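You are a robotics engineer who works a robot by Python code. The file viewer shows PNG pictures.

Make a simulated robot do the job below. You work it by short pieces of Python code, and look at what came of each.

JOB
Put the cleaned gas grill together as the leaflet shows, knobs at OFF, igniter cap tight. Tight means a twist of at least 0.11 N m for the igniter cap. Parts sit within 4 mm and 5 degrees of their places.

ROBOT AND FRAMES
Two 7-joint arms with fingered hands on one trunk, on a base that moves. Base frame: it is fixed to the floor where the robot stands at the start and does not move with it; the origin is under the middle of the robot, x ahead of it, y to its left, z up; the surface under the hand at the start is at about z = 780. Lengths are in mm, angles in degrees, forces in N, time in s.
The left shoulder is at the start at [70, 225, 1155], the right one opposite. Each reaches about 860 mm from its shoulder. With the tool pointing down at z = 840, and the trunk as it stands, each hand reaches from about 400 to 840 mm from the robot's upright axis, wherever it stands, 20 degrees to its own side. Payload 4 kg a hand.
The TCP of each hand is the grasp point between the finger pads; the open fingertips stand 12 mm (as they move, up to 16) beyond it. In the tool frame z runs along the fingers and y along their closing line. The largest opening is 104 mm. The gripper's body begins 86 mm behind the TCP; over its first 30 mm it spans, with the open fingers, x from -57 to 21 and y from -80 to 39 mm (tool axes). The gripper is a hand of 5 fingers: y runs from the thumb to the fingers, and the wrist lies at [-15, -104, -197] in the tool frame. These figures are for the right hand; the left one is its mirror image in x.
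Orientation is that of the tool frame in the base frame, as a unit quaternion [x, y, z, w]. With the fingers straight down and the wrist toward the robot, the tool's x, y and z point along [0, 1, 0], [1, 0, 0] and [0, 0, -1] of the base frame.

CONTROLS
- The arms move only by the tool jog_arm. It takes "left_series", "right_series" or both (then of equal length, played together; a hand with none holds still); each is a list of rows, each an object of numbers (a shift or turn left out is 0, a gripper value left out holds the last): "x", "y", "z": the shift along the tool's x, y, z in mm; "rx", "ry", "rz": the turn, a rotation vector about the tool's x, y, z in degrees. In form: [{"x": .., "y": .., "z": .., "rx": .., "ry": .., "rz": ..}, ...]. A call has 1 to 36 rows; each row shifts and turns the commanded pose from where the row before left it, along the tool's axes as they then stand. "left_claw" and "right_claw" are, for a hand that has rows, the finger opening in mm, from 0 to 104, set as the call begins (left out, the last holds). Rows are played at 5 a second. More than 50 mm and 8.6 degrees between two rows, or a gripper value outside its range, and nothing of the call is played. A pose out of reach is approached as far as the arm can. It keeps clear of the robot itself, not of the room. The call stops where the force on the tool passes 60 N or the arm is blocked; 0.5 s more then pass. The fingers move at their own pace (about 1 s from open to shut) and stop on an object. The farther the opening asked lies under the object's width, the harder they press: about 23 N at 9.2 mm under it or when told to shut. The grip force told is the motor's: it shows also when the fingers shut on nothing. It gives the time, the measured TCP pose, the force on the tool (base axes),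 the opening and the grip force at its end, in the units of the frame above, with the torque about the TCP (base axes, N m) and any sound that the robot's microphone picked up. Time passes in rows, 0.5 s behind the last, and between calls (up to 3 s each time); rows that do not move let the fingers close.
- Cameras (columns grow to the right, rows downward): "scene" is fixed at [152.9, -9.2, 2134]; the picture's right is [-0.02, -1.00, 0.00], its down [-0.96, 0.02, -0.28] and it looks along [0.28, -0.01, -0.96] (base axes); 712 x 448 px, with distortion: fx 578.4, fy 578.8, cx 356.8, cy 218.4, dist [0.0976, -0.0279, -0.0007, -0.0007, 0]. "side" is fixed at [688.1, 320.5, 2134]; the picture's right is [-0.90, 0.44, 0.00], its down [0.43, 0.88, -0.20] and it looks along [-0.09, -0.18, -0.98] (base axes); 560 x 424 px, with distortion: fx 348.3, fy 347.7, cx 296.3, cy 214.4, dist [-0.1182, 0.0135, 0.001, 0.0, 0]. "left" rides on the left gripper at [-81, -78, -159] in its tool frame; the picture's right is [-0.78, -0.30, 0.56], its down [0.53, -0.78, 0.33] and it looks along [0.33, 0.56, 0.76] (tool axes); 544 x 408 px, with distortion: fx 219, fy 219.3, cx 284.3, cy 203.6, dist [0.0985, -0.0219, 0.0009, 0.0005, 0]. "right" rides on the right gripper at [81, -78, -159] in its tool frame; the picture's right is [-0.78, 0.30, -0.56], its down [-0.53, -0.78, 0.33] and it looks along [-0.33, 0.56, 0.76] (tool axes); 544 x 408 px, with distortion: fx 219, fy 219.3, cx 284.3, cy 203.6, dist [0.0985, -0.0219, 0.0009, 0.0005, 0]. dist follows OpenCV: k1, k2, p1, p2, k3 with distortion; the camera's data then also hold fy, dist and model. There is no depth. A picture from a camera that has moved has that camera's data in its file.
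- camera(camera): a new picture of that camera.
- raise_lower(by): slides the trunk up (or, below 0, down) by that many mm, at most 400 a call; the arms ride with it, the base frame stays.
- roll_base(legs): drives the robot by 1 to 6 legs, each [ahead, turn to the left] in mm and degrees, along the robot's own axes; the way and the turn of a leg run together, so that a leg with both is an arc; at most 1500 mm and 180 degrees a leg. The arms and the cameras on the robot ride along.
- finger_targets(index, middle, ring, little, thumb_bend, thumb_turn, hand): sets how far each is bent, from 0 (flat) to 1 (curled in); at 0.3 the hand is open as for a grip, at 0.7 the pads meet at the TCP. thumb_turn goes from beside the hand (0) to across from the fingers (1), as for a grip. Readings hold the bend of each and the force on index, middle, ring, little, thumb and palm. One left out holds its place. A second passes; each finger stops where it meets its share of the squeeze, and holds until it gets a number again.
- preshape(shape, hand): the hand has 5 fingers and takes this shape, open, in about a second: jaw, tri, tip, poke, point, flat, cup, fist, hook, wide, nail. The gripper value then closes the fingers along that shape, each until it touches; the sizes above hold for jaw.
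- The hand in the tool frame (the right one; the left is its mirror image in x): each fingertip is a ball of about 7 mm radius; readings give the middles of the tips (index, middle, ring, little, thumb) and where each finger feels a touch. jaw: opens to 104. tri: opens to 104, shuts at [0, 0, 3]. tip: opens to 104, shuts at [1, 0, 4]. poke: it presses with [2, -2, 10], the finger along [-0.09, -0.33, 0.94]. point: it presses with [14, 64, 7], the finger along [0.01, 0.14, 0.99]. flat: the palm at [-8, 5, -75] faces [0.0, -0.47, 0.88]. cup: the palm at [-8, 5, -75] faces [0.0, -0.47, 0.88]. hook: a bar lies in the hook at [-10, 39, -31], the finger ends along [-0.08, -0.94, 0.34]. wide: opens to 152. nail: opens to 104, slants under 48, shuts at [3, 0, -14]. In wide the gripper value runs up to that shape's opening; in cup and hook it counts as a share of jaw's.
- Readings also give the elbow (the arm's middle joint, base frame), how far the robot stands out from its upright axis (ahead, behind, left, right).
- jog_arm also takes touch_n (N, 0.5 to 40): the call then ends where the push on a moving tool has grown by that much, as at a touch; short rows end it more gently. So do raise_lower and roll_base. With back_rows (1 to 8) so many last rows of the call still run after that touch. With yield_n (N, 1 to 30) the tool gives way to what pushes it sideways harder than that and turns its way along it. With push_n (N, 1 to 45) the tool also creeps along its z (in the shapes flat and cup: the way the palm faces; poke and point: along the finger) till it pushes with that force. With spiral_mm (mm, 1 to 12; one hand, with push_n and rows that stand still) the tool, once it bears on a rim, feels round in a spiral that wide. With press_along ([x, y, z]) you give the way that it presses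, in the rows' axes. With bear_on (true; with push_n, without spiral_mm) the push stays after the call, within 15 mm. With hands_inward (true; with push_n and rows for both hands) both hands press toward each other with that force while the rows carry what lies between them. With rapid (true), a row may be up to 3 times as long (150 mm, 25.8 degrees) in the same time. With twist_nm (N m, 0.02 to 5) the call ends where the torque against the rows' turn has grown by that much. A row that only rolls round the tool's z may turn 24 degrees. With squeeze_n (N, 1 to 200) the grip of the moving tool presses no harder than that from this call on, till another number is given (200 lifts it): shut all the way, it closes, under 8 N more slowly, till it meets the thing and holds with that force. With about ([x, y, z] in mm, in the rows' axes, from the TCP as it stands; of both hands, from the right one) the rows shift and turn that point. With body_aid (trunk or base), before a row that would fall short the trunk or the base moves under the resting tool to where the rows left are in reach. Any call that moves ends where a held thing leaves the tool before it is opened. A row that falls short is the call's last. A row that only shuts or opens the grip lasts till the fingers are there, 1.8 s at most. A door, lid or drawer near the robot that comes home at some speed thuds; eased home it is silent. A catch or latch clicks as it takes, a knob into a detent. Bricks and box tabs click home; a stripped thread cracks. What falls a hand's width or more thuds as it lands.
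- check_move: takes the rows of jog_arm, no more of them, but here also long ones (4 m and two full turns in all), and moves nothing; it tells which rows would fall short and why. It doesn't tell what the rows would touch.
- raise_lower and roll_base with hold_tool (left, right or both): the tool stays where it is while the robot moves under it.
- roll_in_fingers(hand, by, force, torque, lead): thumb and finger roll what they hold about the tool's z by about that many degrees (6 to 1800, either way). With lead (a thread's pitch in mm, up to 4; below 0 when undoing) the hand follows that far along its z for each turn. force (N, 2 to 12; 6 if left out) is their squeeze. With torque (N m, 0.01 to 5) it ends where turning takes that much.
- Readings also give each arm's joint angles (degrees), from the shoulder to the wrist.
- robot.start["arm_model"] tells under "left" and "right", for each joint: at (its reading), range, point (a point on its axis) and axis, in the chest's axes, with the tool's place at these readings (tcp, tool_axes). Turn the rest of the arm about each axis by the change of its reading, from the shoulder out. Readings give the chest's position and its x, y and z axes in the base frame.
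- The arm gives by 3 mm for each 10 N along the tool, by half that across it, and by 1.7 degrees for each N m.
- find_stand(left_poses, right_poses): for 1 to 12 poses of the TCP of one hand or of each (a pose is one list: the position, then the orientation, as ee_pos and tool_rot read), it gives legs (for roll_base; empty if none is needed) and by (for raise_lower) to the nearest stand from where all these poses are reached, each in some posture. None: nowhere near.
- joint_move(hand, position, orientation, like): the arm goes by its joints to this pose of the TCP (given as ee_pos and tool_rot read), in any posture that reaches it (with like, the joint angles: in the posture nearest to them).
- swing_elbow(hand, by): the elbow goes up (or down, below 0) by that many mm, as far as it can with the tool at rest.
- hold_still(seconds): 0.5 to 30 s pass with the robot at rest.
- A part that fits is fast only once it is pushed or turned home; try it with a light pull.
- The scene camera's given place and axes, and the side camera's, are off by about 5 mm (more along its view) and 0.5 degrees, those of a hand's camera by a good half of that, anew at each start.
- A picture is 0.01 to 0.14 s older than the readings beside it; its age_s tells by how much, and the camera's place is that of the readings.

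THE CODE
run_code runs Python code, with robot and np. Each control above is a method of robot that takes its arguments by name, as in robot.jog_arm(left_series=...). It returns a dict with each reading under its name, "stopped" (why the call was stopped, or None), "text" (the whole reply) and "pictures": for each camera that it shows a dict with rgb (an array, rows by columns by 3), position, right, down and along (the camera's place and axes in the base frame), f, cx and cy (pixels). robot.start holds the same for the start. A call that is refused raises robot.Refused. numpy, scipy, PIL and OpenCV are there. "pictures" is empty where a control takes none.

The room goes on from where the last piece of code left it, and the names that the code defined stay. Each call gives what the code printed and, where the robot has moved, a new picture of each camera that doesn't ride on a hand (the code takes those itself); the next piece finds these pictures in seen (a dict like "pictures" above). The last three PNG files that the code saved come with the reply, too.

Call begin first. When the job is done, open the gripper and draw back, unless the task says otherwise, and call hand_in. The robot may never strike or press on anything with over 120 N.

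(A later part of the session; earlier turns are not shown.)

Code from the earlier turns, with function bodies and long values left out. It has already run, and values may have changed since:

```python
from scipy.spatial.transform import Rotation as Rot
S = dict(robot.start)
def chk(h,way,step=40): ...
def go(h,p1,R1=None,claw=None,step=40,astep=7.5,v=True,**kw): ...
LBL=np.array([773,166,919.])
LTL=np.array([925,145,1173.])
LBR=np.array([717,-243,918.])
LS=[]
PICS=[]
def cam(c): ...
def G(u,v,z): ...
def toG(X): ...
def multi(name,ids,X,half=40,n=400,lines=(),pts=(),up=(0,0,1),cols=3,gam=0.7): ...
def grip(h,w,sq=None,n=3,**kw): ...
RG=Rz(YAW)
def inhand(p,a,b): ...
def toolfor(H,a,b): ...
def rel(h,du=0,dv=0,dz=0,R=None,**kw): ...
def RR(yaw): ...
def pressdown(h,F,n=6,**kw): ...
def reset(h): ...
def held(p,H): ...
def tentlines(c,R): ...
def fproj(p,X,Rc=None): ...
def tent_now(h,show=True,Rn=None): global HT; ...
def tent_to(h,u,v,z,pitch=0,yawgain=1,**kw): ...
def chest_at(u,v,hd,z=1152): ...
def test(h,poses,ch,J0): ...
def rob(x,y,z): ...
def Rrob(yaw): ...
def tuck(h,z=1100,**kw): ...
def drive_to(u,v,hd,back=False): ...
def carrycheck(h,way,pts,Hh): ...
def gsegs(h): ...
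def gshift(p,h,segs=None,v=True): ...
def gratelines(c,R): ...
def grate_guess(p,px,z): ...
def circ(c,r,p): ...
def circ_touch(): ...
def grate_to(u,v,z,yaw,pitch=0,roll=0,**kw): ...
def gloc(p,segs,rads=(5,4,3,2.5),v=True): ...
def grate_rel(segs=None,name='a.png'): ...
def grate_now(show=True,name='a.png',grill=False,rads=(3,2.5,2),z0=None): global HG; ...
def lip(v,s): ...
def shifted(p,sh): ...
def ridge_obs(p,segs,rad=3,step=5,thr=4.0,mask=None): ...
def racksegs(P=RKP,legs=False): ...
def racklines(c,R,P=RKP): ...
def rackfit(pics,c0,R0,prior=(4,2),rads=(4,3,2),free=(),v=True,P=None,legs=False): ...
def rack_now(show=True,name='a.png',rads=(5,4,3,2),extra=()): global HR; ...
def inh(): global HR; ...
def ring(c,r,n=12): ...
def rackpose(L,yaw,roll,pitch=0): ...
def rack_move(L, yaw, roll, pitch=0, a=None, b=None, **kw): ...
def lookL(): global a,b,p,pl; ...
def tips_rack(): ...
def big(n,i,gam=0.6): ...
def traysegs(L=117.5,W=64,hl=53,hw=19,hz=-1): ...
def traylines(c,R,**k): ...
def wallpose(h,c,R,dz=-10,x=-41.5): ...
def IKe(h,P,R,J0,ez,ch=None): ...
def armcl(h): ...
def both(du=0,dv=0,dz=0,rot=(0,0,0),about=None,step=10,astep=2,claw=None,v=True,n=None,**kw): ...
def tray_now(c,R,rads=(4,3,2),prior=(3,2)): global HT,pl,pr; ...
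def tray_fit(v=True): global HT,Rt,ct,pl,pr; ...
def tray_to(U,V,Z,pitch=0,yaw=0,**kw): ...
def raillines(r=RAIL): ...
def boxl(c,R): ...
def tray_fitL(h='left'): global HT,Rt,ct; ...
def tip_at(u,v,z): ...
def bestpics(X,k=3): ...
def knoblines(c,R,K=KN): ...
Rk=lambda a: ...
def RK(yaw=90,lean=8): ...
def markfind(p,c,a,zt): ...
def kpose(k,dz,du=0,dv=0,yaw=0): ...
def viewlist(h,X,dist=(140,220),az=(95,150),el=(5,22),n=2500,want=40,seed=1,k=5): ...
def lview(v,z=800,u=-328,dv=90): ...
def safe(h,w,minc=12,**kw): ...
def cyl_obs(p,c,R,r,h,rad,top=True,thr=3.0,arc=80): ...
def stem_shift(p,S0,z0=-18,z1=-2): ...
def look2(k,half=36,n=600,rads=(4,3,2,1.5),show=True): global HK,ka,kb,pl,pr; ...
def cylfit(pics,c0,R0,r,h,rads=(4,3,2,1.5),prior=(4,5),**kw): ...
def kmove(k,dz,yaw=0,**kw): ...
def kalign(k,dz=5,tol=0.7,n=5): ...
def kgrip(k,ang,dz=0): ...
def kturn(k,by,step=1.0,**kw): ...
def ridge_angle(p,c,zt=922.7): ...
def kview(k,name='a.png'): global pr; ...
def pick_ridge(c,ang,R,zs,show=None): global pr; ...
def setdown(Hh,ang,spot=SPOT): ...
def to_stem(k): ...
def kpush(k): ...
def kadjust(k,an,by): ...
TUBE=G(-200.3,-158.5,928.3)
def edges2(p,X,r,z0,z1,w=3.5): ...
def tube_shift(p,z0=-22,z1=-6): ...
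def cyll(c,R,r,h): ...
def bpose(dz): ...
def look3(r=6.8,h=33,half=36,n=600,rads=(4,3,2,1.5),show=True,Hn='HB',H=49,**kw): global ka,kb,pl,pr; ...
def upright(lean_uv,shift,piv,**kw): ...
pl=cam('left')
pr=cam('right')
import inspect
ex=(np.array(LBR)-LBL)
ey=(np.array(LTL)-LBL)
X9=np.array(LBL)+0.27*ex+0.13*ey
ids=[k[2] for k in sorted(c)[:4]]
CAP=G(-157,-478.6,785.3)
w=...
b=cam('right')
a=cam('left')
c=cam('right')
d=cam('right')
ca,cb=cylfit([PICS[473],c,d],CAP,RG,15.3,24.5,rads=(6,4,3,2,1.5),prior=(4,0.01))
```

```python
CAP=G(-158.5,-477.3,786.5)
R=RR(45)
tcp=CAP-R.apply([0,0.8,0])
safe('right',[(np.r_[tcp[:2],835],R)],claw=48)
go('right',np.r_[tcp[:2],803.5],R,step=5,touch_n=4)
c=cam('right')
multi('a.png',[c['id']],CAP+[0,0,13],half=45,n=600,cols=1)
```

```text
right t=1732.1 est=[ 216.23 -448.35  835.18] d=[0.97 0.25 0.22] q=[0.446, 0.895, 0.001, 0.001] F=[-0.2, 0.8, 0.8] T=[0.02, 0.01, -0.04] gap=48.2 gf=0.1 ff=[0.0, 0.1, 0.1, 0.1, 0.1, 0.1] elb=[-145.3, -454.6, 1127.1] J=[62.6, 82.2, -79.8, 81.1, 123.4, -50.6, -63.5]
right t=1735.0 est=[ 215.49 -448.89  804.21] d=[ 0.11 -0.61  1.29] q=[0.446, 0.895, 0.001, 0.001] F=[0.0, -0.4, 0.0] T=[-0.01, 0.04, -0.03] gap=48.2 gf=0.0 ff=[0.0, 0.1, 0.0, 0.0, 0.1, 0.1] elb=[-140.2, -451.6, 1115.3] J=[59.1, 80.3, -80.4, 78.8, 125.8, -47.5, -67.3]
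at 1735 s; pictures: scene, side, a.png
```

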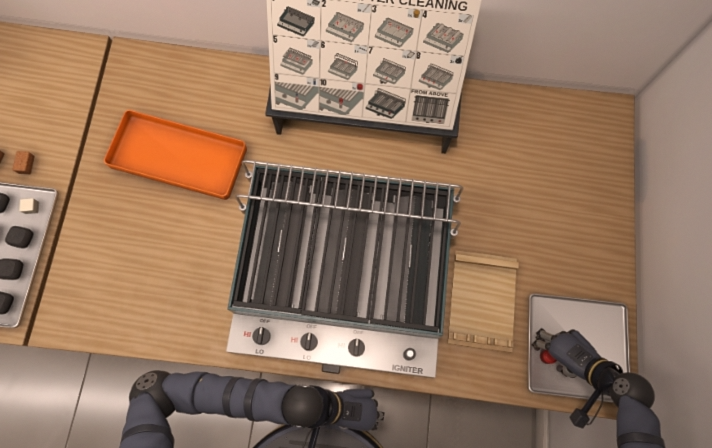

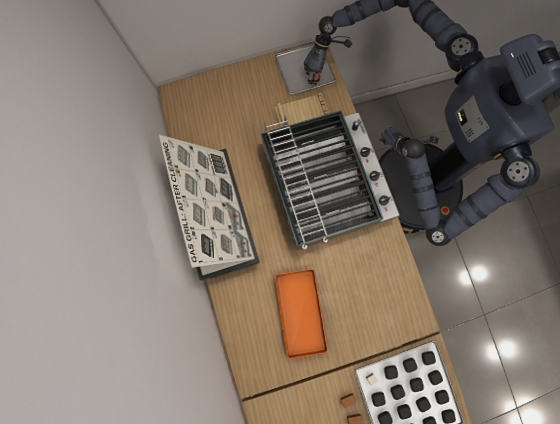

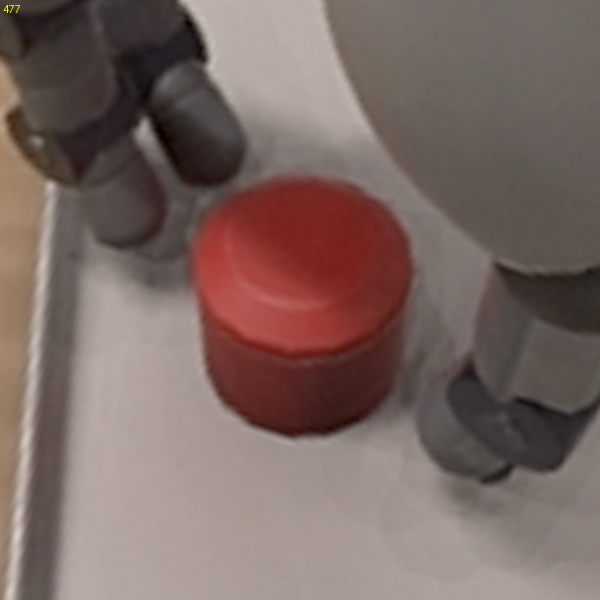

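```python
grip('right',36,n=3)
grip('right',0,sq=8,n=8)
c=cam('right'); a=cam('left')
multi('a.png',[c['id'],a['id']],CAP+[0,0,13],half=45,n=600,cols=2)
```

```text
right t=1736.9 est=[ 215.49 -448.89  804.21] d=[ 0.01 -0.51  1.19] q=[0.446, 0.895, 0.001, 0.001] F=[0.2, -0.1, 0.0] T=[-0.03, 0.02, -0.04] gap=34.1 gf=0.1 ff=[0.1, 0.1, 0.1, 0.1, 0.1, 0.0] elb=[-140.2, -451.6, 1115.3] J=[59.1, 80.3, -80.4, 78.8, 125.8, -47.5, -67.3]
   tips [[9.1, 24.9, 4.0], [-8.5, 24.8, 3.7], [-25.4, -7.4, -54.8], [-36.3, -7.6, -61.6], [-0.3, -25.9, 2.7]]
right t=1739.8 est=[ 215.49 -448.89  804.21] d=[ 0.11 -0.51  1.09] q=[0.446, 0.895, 0.001, 0.001] F=[0.0, 0.2, -0.1] T=[-0.02, 0.02, 0.0] gap=24.4 gf=7.8 ff=[4.8, 2.8, 0.0, 0.0, 7.3, 0.0] elb=[-140.2, -451.6, 1115.3] J=[59.1, 80.3, -80.4, 78.8, 125.8, -47.5, -67.3]
   tips [[8.6, 19.0, 4.0], [-8.8, 19.3, 3.3], [-24.8, -3.6, -65.7], [-36.2, -5.5, -70.8], [-0.4, -20.5, 2.1]]
at 1740 s; pictures: scene, side, a.png
```

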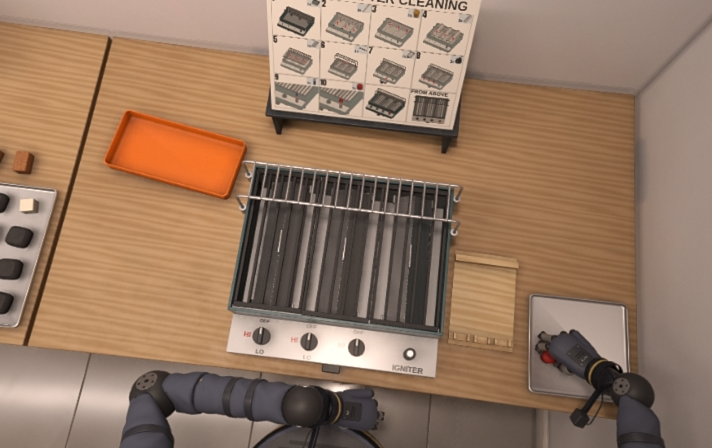

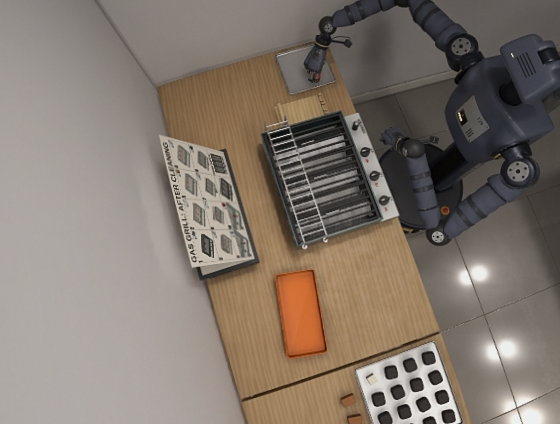

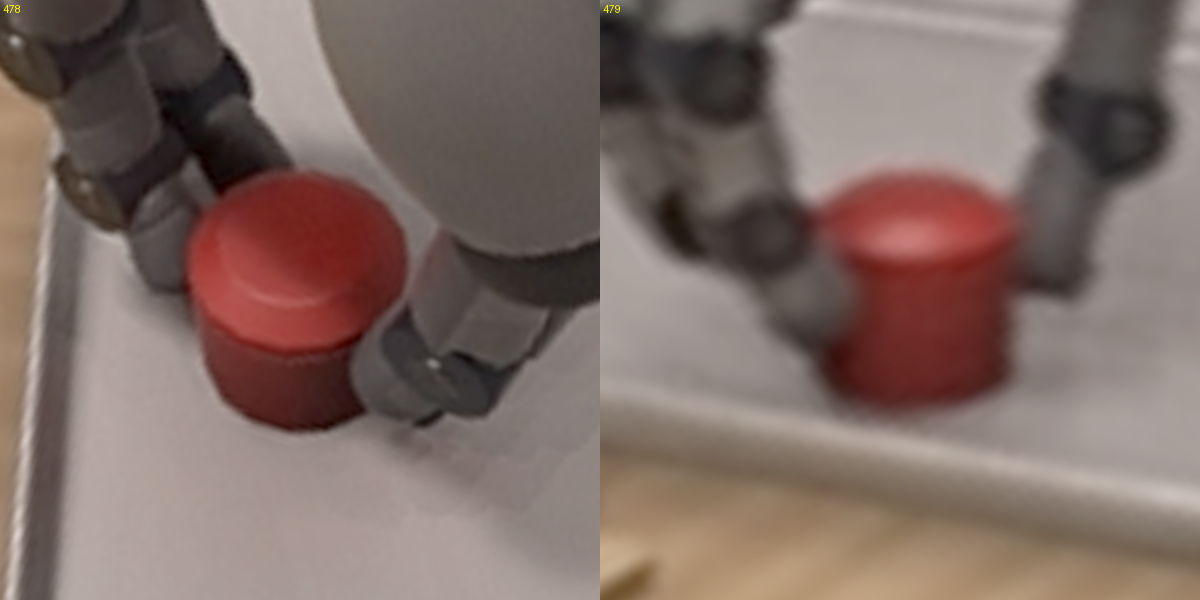

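```python
c0=PICS[478]
HC=inhand(c0,CAP,RG)
rel('right',dz=12,step=4,v=False); rel('right',dz=40,step=12)
print(S['right_fingertips'])
c=cam('right'); a=cam('left')
ca,cb=held(c,HC)
ca,cb=cylfit([c],ca,cb,15.6,24,rads=(4,3,2,1.5),prior=(1.5,6))
multi('a.png',[c['id'],a['id']],ca+[0,0,13],half=40,n=600,cols=2,lines=cyll(ca,cb,15.6,24))
```

```text
right t=1742.9 est=[ 216.4  -449.21  856.55] d=[ 0.5  -0.49  0.55] q=[0.446, 0.895, 0.001, 0.001] F=[-0.8, 0.0, -0.5] T=[0.02, -0.01, 0.05] gap=24.4 gf=7.7 ff=[4.8, 2.9, 0.0, 0.0, 7.3, 0.0] elb=[-152.0, -456.2, 1127.2] J=[63.2, 83.3, -77.0, 82.3, 121.7, -53.4, -61.1]
[[8.6, 19.0, 4.0], [-8.8, 19.3, 3.3], [-24.8, -3.6, -65.7], [-36.2, -5.5, -70.8], [-0.4, -20.5, 2.1]]
cyl [-157.3 -478.   839.1] [-1.7 -0.  -0. ] n [50] med 0.12 nuis [0.  0.1]
at 1743 s; pictures: scene, side, a.png
```

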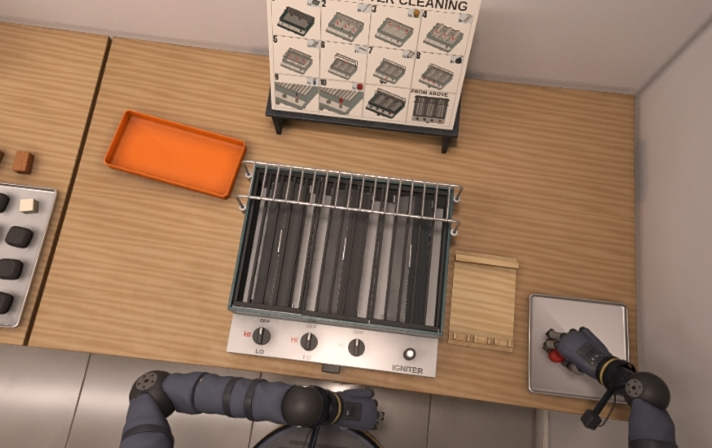

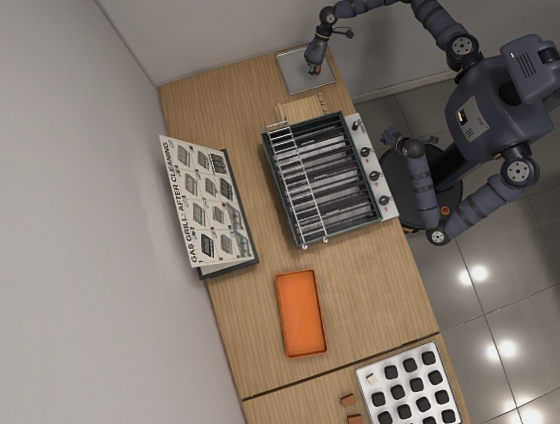

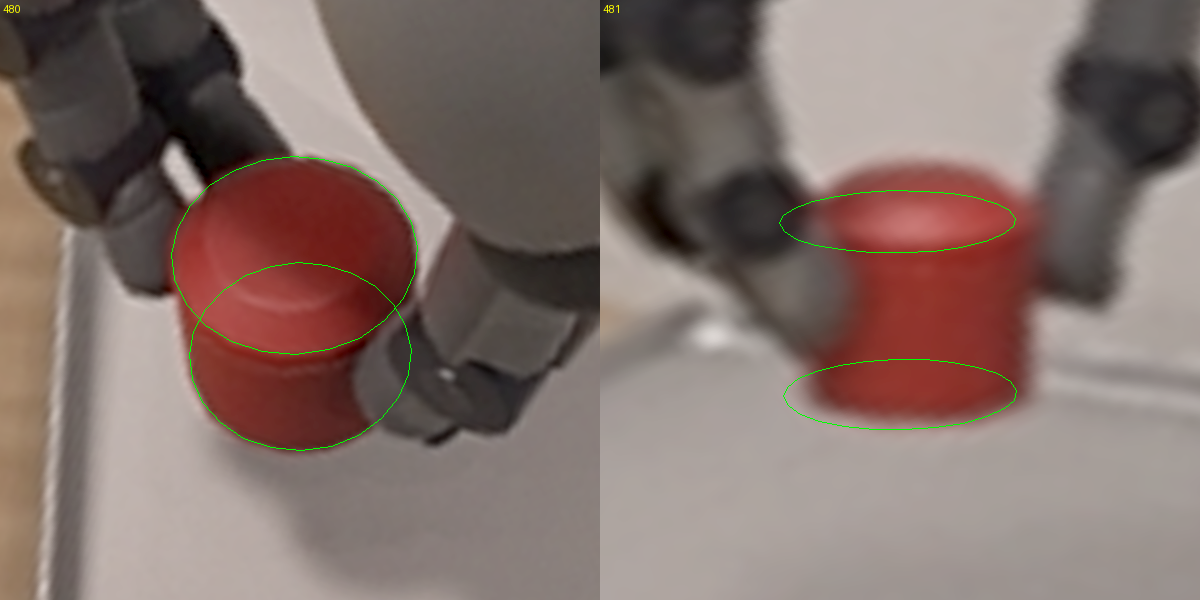

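```python
HC=inhand(c,ca,cb); print(HC[0], np.degrees((HC[1]*Rot.from_euler('x',180,degrees=True)).as_rotvec()))
for y in (130,120,110,60,50,40):
    print(y, chk('right',[(G(-200,-330,1000),RR(55)),(G(-210,-260,1020),RR(70)),(G(-200.3,-158.5,990),RR(90)),(G(-200.3,-158.5,935),RR(y))])[:150])
w=[(G(-165,-470,930),RR(45)),(G(-200,-330,1000),RR(60)),(G(-210,-260,1020),RR(80)),(G(-202,-165,1010),RR(100)),(G(-200.3,-158.5,964),RR(105))]
safe('right',w)
print(S['right_fingertips'])
look3(r=15.6,h=24,half=40,Hn='HC')
```

```text
[-0.23  0.81 17.4 ] [ -0.83  -2.09 134.98]
130 every row is in reach
right fingertips at the last pose, as now bent (base frame): [[200.0, -115.0, 930.0], [215.0, -106.0, 931.0], [241.0, -116.0, 10
120 every row is in reach
right fingertips at the last pose, as now bent (base frame): [[202.0, -112.0, 930.0], [219.0, -106.0, 931.0], [242.0, -121.0, 10
110 every row is in reach
right fingertips at the last pose, as now bent (base frame): [[205.0, -110.0, 931.0], [222.0, -106.0, 932.0], [243.0, -125.0, 10
60 every row is in reach
right fingertips at the last pose, as now bent (base frame): [[222.0, -106.0, 930.0], [236.0, -117.0, 931.0], [235.0, -145.0, 10
50 every row is in reach
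right fingertips at the last pose, as now bent (base frame): [[226.0, -107.0, 930.0], [238.0, -120.0, 931.0], [231.0, -148.0, 10
40 every row is in reach
right fingertips at the last pose, as now bent (base frame): [[229.0, -109.0, 930.0], [239.0, -124.0, 931.0], [228.0, -150.0, 10
right t=1747.8 est=[ 218.68 -127.12  963.57] d=[ 0.02 -0.48 -0.37] q=[-0.061, 0.998, 0.002, -0.002] F=[-0.2, 0.0, 0.6] T=[-0.02, -0.02, 0.0] gap=24.0 gf=7.8 ff=[4.6, 2.0, 0.0, 0.0, 7.1, 0.0] elb=[0.8, -413.9, 1119.2] J=[77.6, 55.6, -73.0, 105.6, 116.2, -77.7, -57.6]
[[9.6, 18.9, 3.9], [-9.4, 19.2, 2.7], [-24.8, -3.6, -65.7], [-36.2, -5.5, -70.8], [-0.4, -20.5, 2.1]]
cyl [-201.  -158.9  945.2] [-1.1  1.1 60. ] n [39, 52] med 0.15 nuis [-0.  -0.1  1.4 -0.2]
  tube offsets 0.8 -0.2 r 11.4 11.6 part - tube [-0.7 -0.4 16.9] lean [-0.4  1.5]
at 1748 s; pictures: scene, side, a.png, b.png
```

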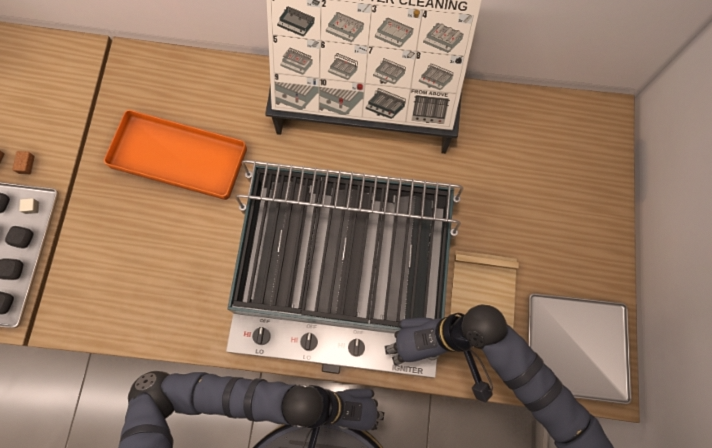

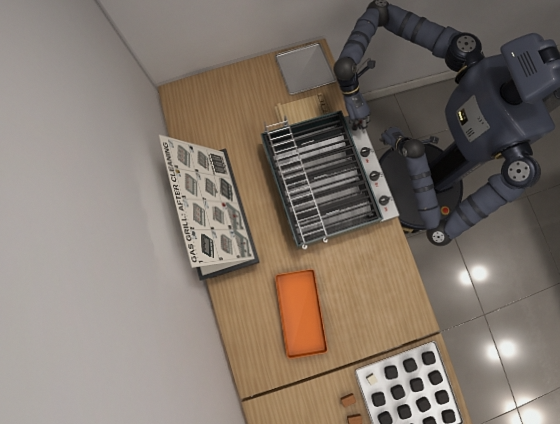

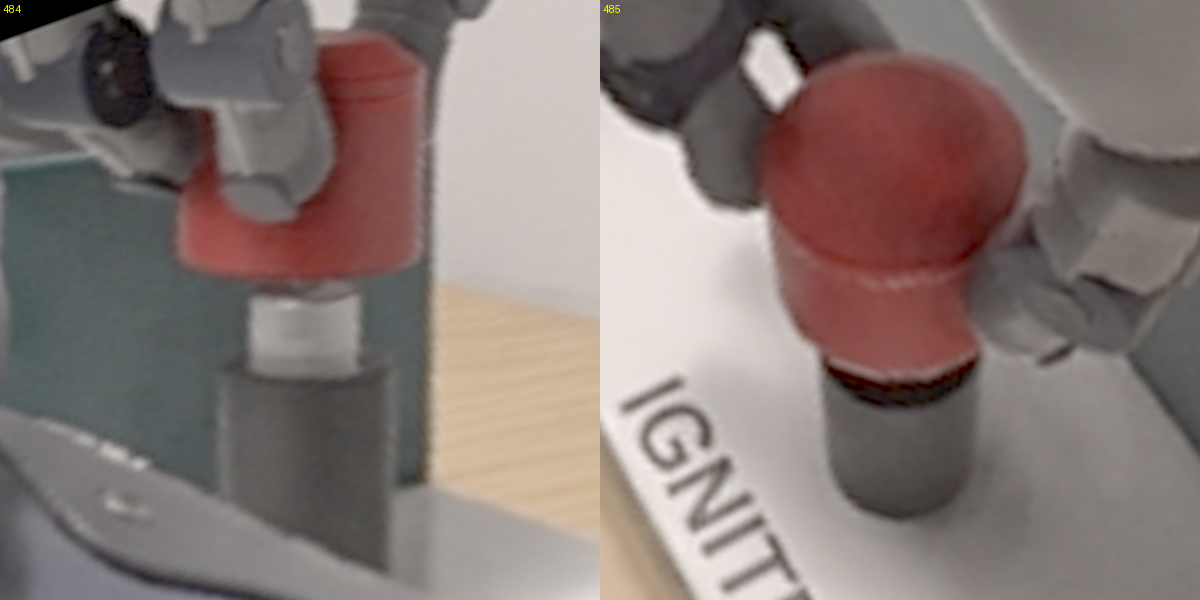

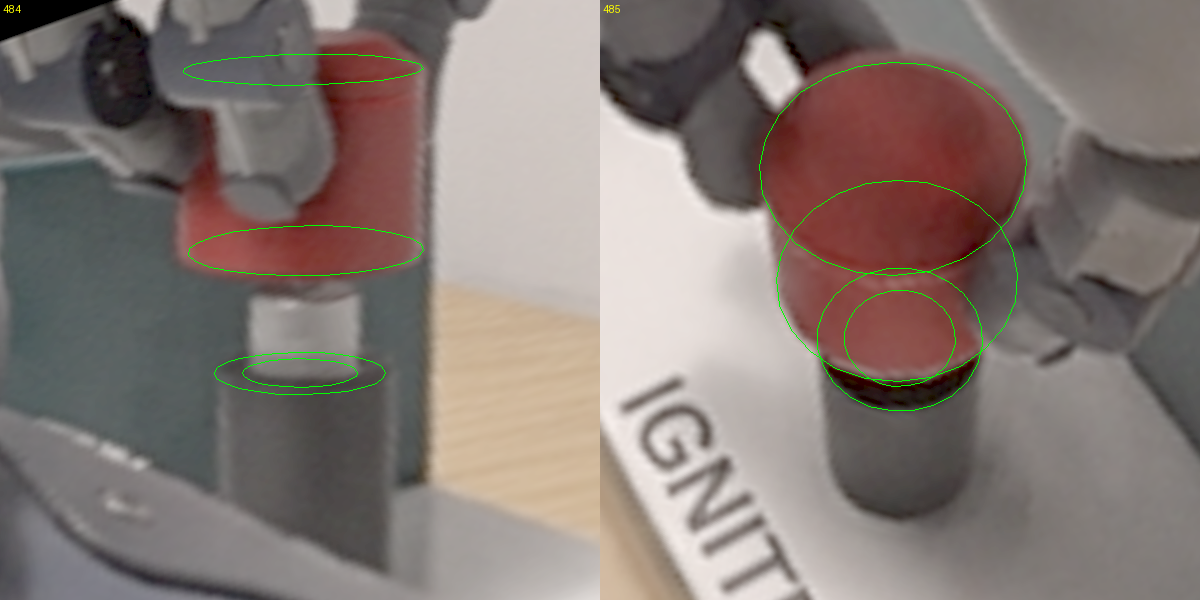

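```python
rel('right',du=-0.1,dv=-0.7,dz=-12,step=3,touch_n=3)
look3(r=15.6,h=24,half=40,Hn='HC')
```

```text
right t=1749.8 est=[ 217.68 -127.54  951.4 ] d=[-1.38  0.44 -0.3 ] q=[-0.06, 0.998, 0.002, -0.002] F=[-0.4, 1.0, 0.0] T=[-0.01, -0.02, 0.02] gap=23.5 gf=7.7 ff=[5.2, 2.5, 0.0, 0.0, 7.2, 0.0] elb=[-1.8, -414.7, 1115.1] J=[76.1, 56.1, -73.3, 106.2, 115.2, -76.6, -58.3]
cyl [-202.7 -160.3  932.2] [ 0.   3.3 60. ] n [40, 53] med 0.22 nuis [-0.   1.2  0.3 -0.2]
  tube offsets 0.8 -0.5 r 11.4 13.4 part - tube [-2.4 -1.8  3.9] lean [1.6 2.8]
at 1750 s; pictures: scene, side, a.png, b.png
```

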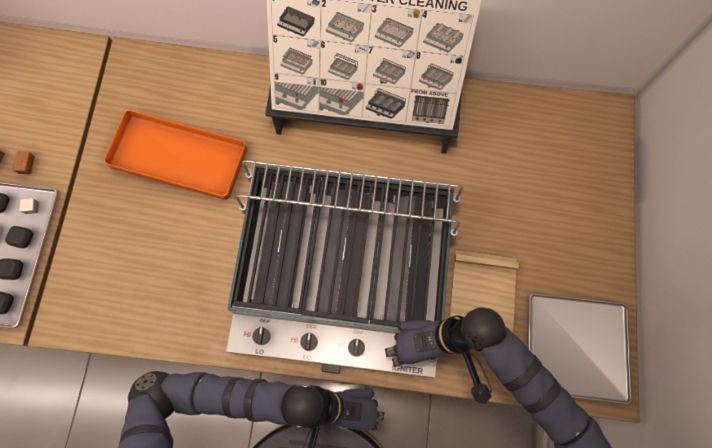

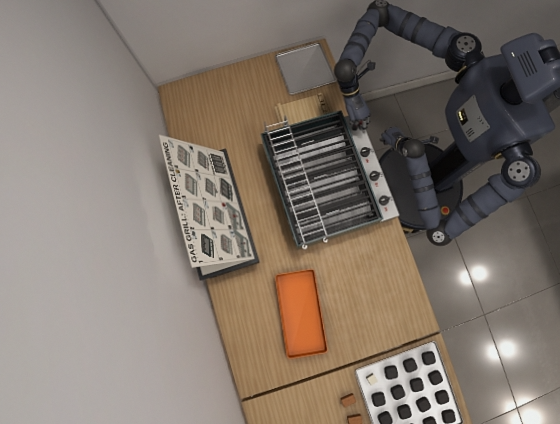

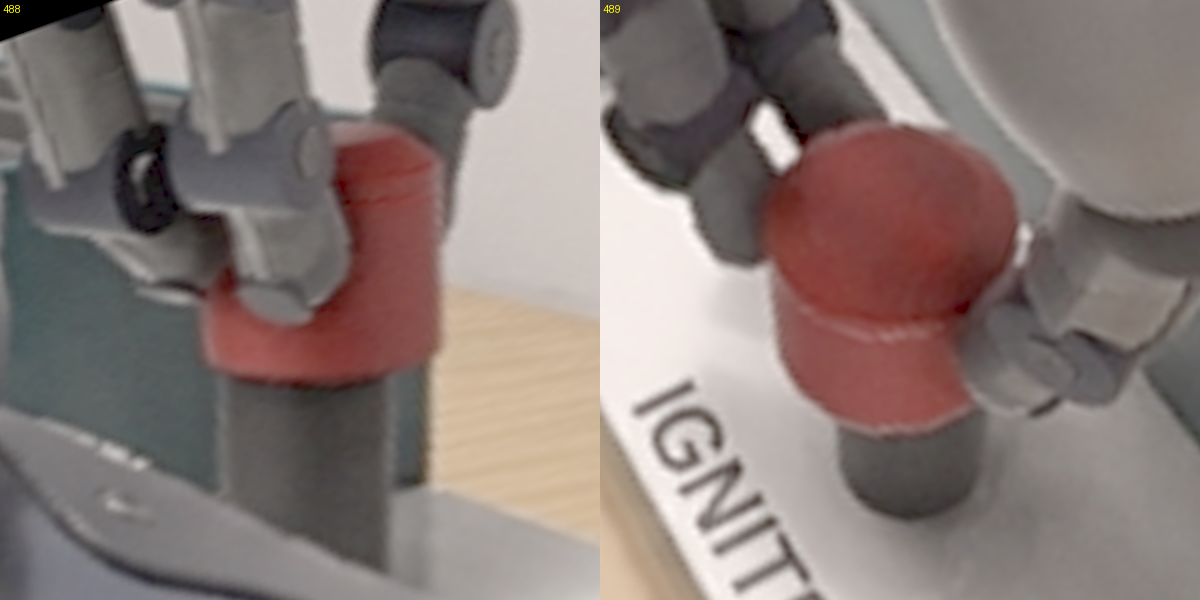

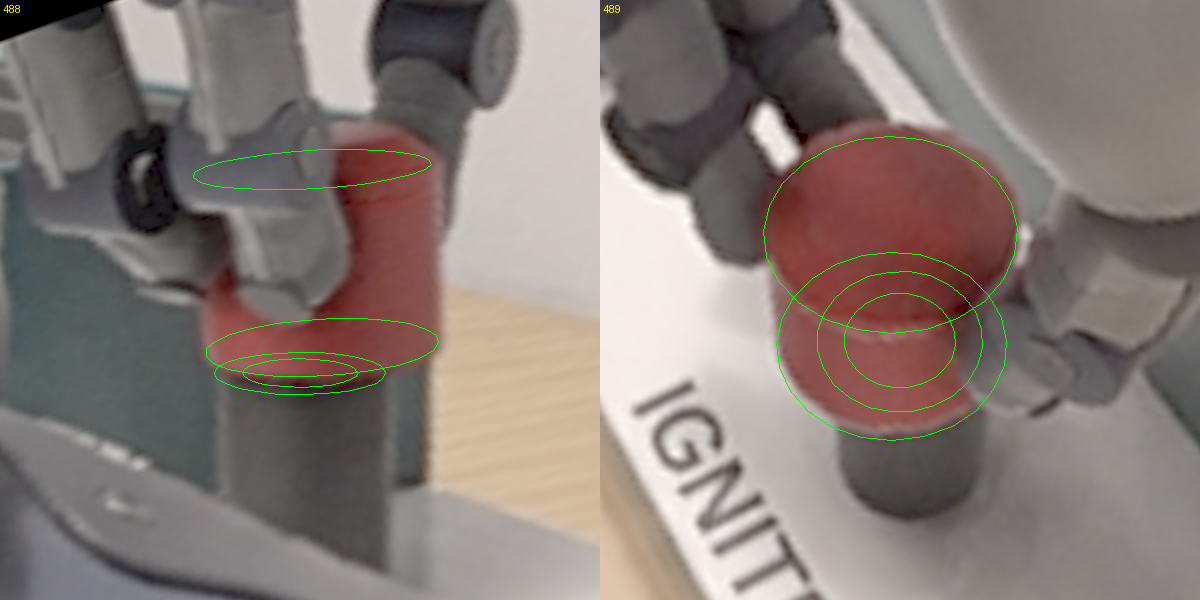

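```python
def look4(half=40,n=600):
    global pl,pr
    pl=cam('left'); pr=cam('right'); X=TUBE+[0,0,5]
    multi('a.png',[pl['id'],pr['id']],X,half,n=n,gam=0.5)
rel('right',du=2.5,dv=0.5,step=3,touch_n=3)
look4()
```

```text
right t=1750.9 est=[ 220.08 -126.94  951.17] d=[-0.38  1.14 -0.57] q=[-0.06, 0.998, 0.002, -0.002] F=[0.0, 0.3, -0.7] T=[0.01, -0.01, 0.0] gap=24.4 gf=7.8 ff=[5.0, 3.0, 0.0, 0.0, 7.4, 0.0] elb=[-0.9, -413.1, 1110.3] J=[76.1, 55.6, -73.3, 105.7, 115.2, -76.7, -58.4]
at 1751 s; pictures: scene, side, a.png
```

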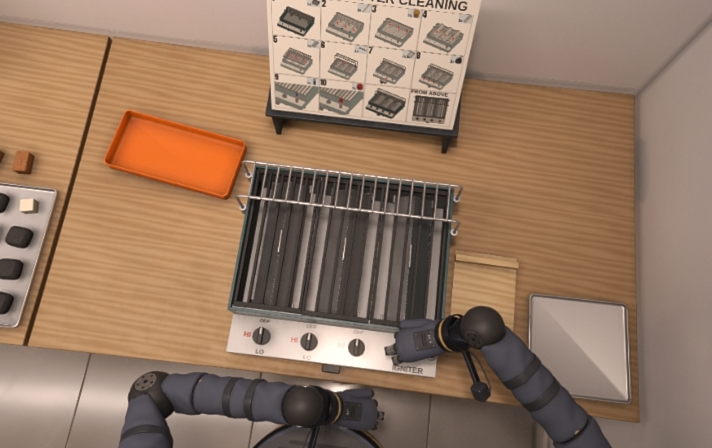

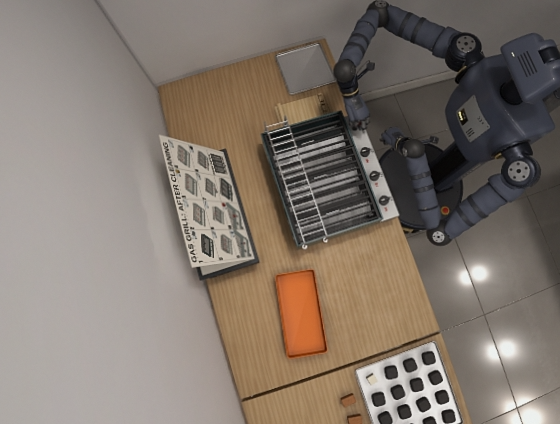

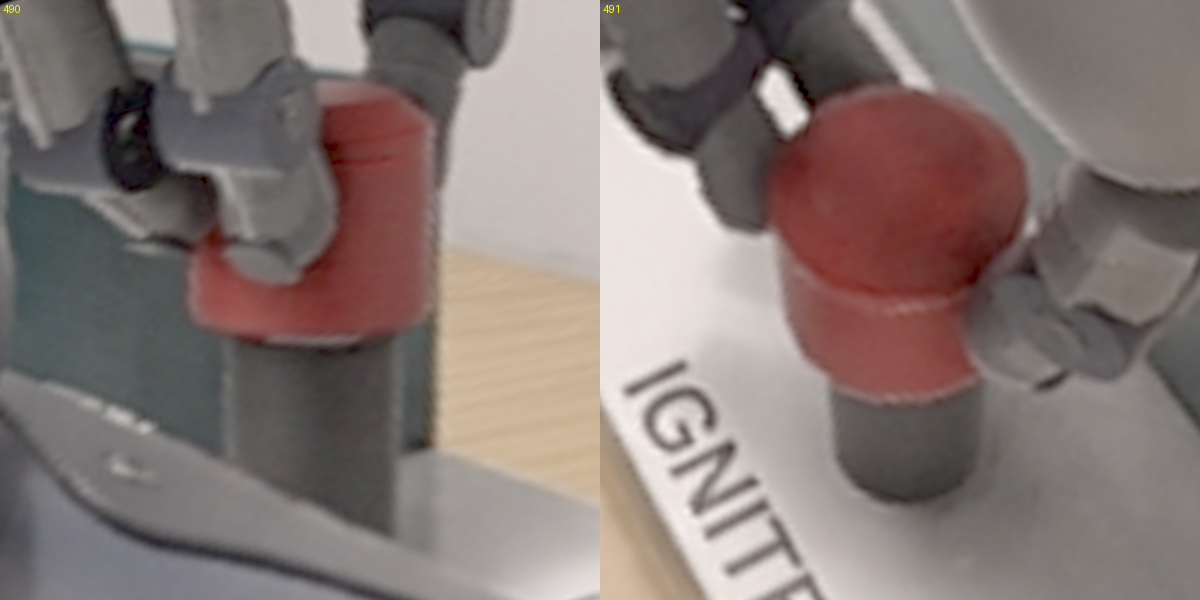

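```python
rel('right',du=0.3,dv=-0.2,dz=-5,step=1.5,touch_n=3)
look4(); import shutil; shutil.copy('a.png','b.png')
if abs(S['right_force'][2] if 'right_force' in S else 0)<99: print([k for k in S if 'right' in k])
```

```text
right t=1752.5 est=[ 220.2  -126.84  946.48] d=[-0.5   1.14  1.02] q=[-0.06, 0.998, 0.001, -0.002] F=[0.2, -0.5, 1.7] T=[-0.05, 0.02, 0.01] gap=24.7 gf=7.5 ff=[5.5, 3.1, 0.0, 0.0, 7.7, 0.1] elb=[0.4, -411.2, 1110.8] J=[75.8, 55.3, -73.5, 105.3, 114.8, -76.4, -58.6]
['right_ee_pos', 'right_tool_rot', 'right_ft_force', 'right_wrist_torque', 'right_finger_gap', 'right_grip_force', 'right_shape', 'right_bend', 'right_finger forces', 'right_fingertips', 'right_joint angles', 'right_elbow', 'right_mean force', "right joints allow a turn about the tool's z of", 'right_touch', 'stopped in row 9 (right hand)', 'stopped in row 8 (right hand)', 'stopped in row 12 (right hand)', 'stopped in row 7 (right hand)', 'stopped in row 6 (right hand)', 'stopped in row 5 (right hand)', 'stopped in row 14 (right hand)', 'stopped in row 4 (right hand)', 'stopped in row 3 (right hand)', 'stopped in row 13 (right hand)', 'stopped in row 15 (right hand)', 'right hand out of reach, approached as far as the arm can']
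at 1753 s; pictures: scene, side, a.png, b.png
```

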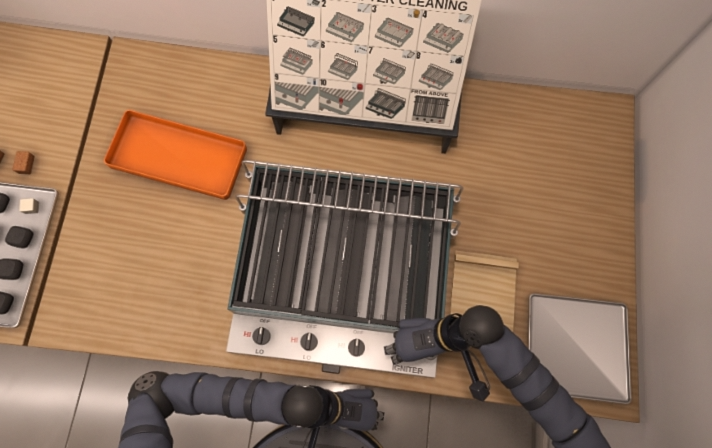

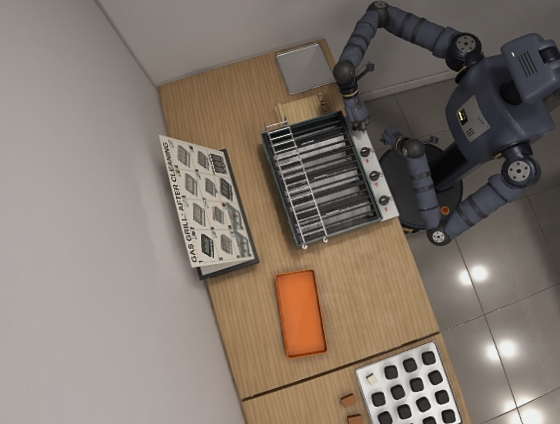

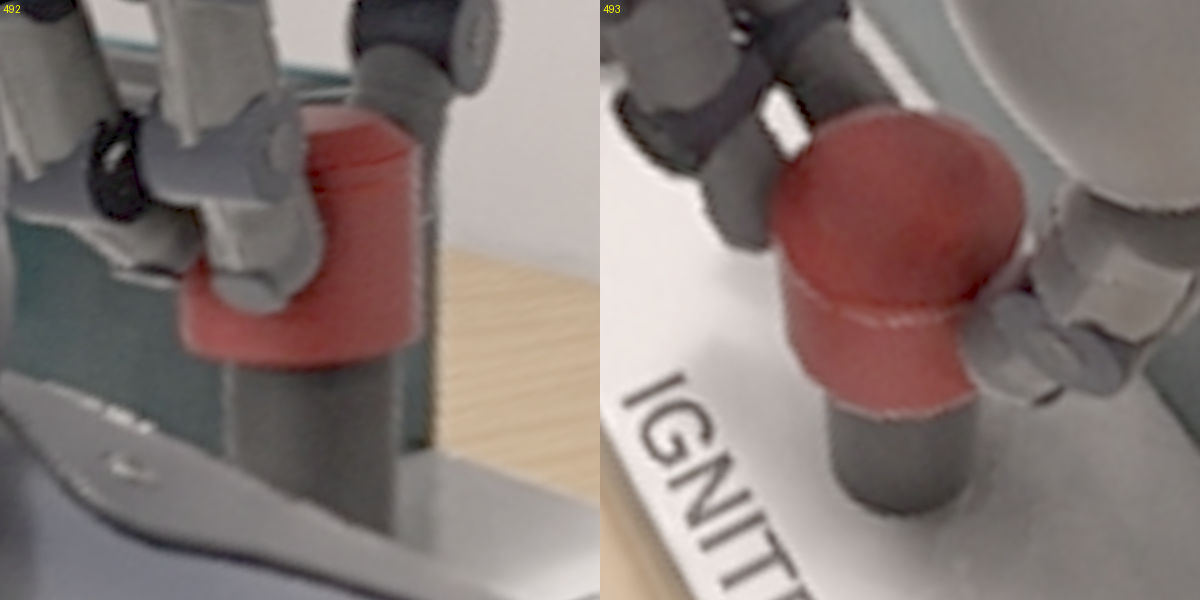

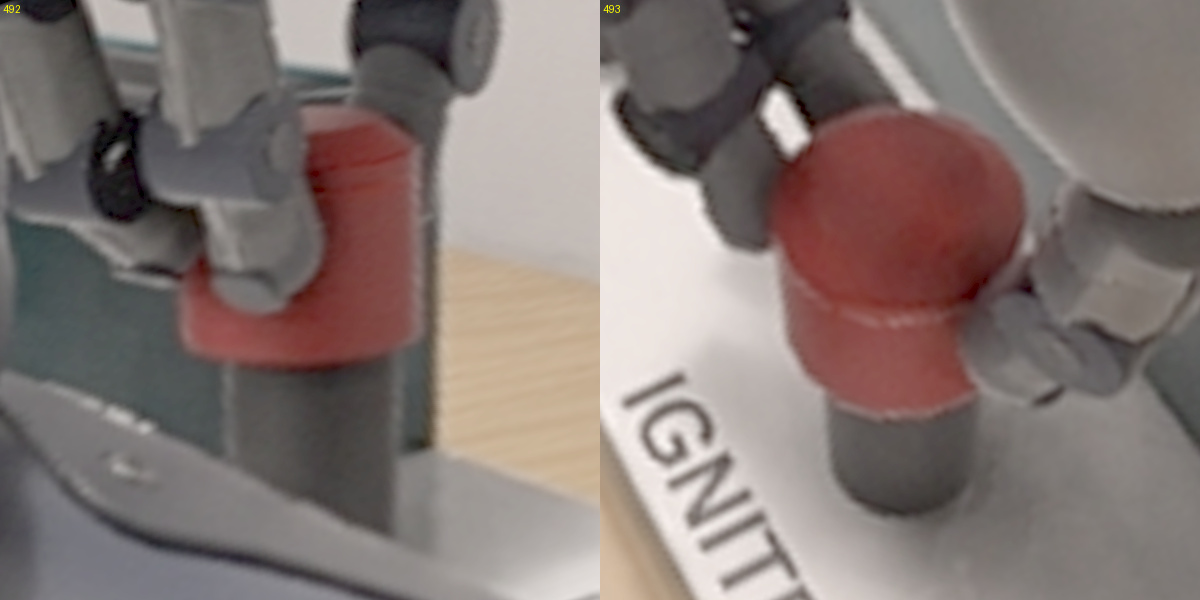

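```python
rel('right',du=-0.6,dv=-1.3,dz=0.2,step=1,touch_n=3)
look4()
```

```text
right t=1753.8 est=[ 219.3  -128.17  946.87] d=[-0.5  -0.53  0.73] q=[-0.06, 0.998, 0.002, -0.002] F=[0.6, 0.4, -0.2] T=[0.01, 0.01, 0.01] gap=24.7 gf=8.3 ff=[5.4, 2.9, 0.0, 0.0, 7.5, 0.0] elb=[-2.9, -413.1, 1110.2] J=[75.6, 55.7, -73.4, 105.4, 114.9, -76.5, -58.9]
at 1754 s; pictures: scene, side, a.png
```

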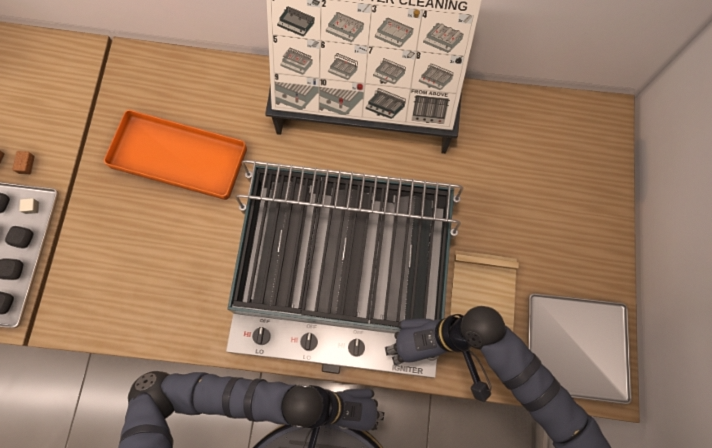

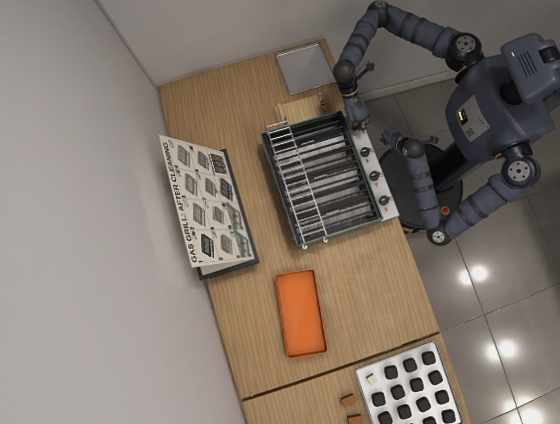

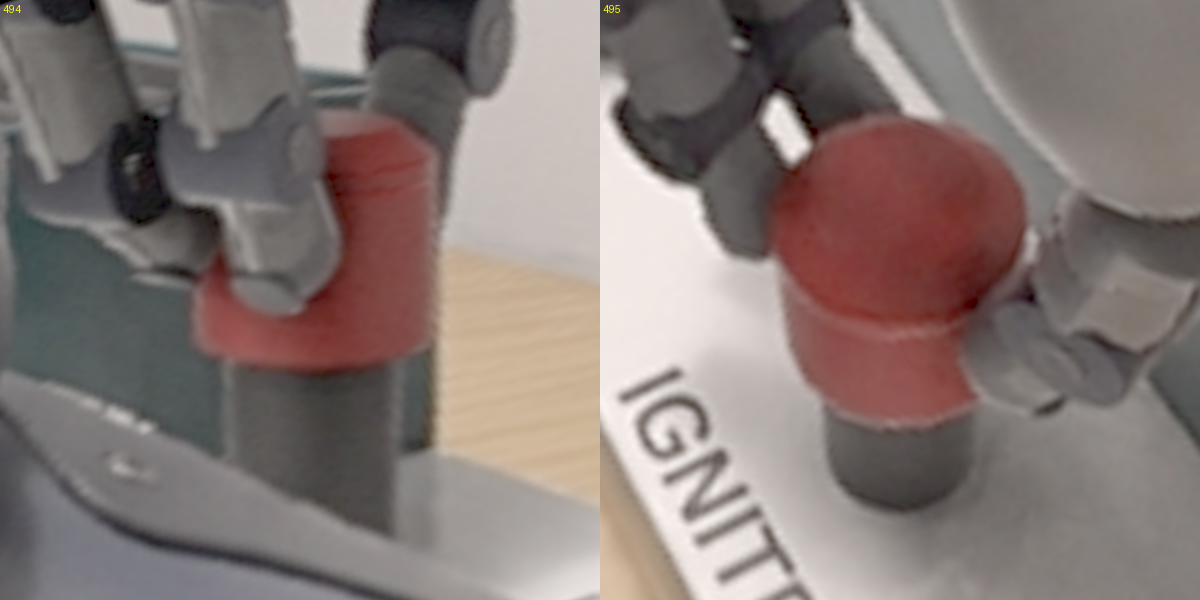

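```python
rel('right',dz=-8,step=1,touch_n=3)
look4()
```

```text
STOPPED stopped in row 5 (right hand): the force on the tool changed by as much as was asked; the commanded pose now lies on the row's line, as far along as the tool got
right t=1755.8 est=[ 219.3  -128.17  944.4 ] d=[ 0.2  -0.13  0.2 ] q=[-0.061, 0.998, 0.002, -0.002] F=[0.8, 2.1, -1.4] T=[0.05, -0.01, 0.0] gap=24.8 gf=7.8 ff=[6.0, 3.6, 0.1, 0.0, 6.5, 0.0] elb=[-0.7, -414.2, 1109.9] J=[75.2, 55.7, -73.4, 105.3, 114.8, -76.3, -59.2]
   err [ 0.    0.   -5.53]
at 1756 s; pictures: scene, side, a.png
```

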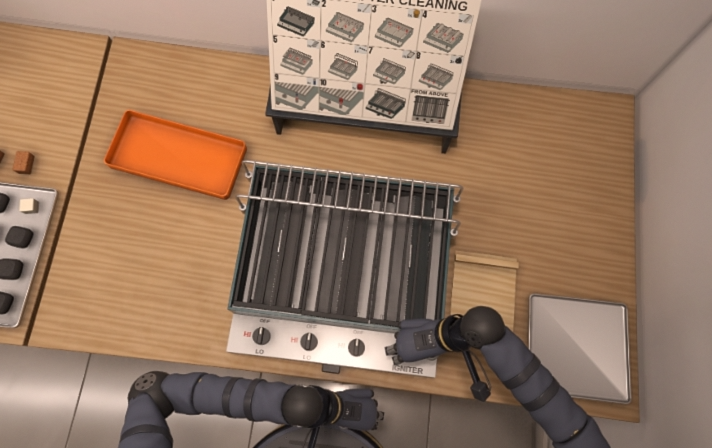

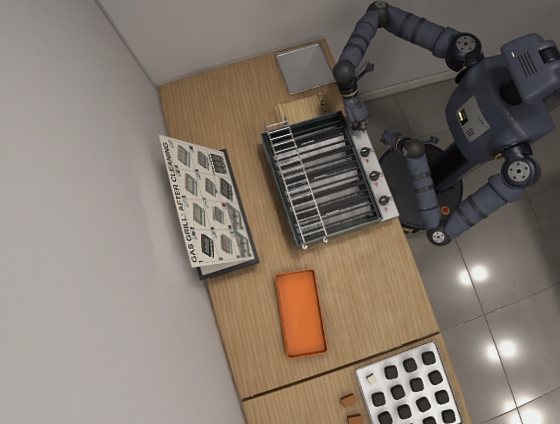

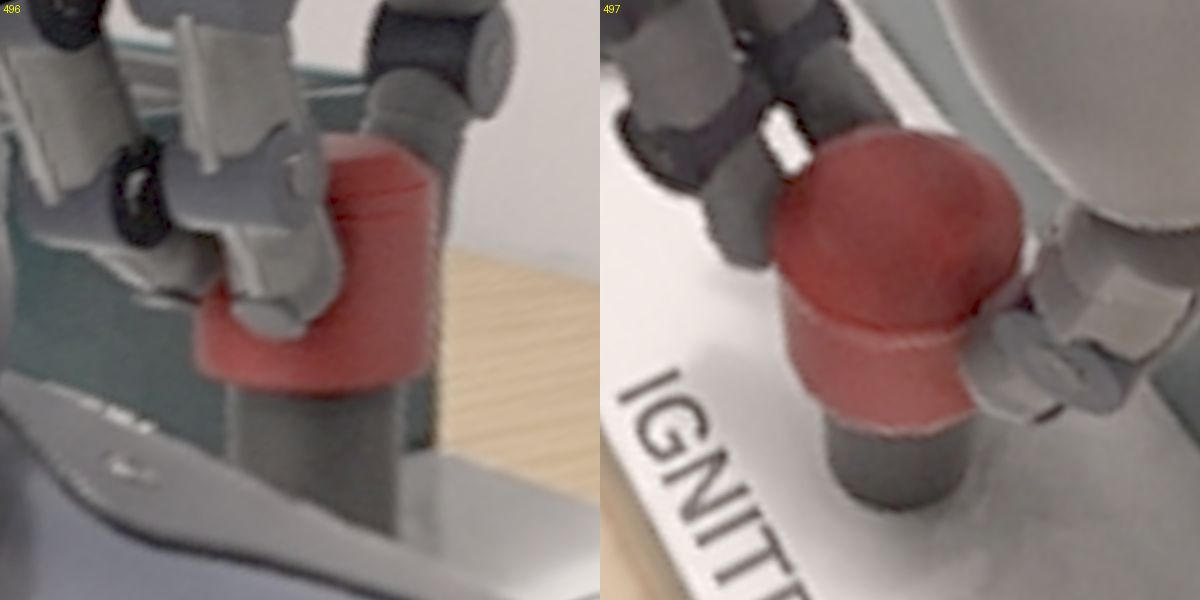

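```python
r=pressdown('right',4,n=6); reset('right')
look4()
print(S["right joints allow a turn about the tool's z of"], r['text'][-600:])
```

```text
right t=1757.1 est=[ 218.82 -128.14  942.27] d=[0.08 0.24 1.23] q=[-0.061, 0.998, 0.003, -0.001] F=[0.5, 1.6, 4.1] T=[0.04, 0.04, -0.01] gap=25.1 gf=8.2 ff=[6.3, 3.8, 0.0, 0.1, 7.3, 0.1] elb=[-2.0, -414.7, 1108.5] J=[75.0, 55.7, -73.3, 105.3, 114.7, -76.2, -59.4]
[]
[190.0, -140.0] 18.8, 3.8], [-9.1, 18.9, 3.0], [-24.8, -3.6, -65.7], [-36.2, -5.5, -70.8], [-0.4, -20.4, 3.0]]
right_touch: [[8.6, 15.4, 3.6], [-5.8, 13.8, 2.9], -, -, [1.6, -14.1, 1.9]]
right_joint angles: [75.0, 55.7, -73.3, 105.3, 114.7, -76.2, -59.4]
right_elbow: [-2.0, -414.7, 1108.5]
right joints allow a turn about the tool's z of: [190.0, -140.0]
trunk travel left (down, up): [-651.0, 289.0]
robot x, y, heading: [-199.7, 107.1, -8.4]
stands out: [545.0, 270.0, 384.0, 561.0]
chest position: [-196.4, 107.5, 1156.1]
chest axes: [[0.9896, -0.1435, 0.0002], [0.1435, 0.9896, -0.0004], [-0.0002, 0.0005, 1.0]]
at 1757 s; pictures: scene, side, a.png
```

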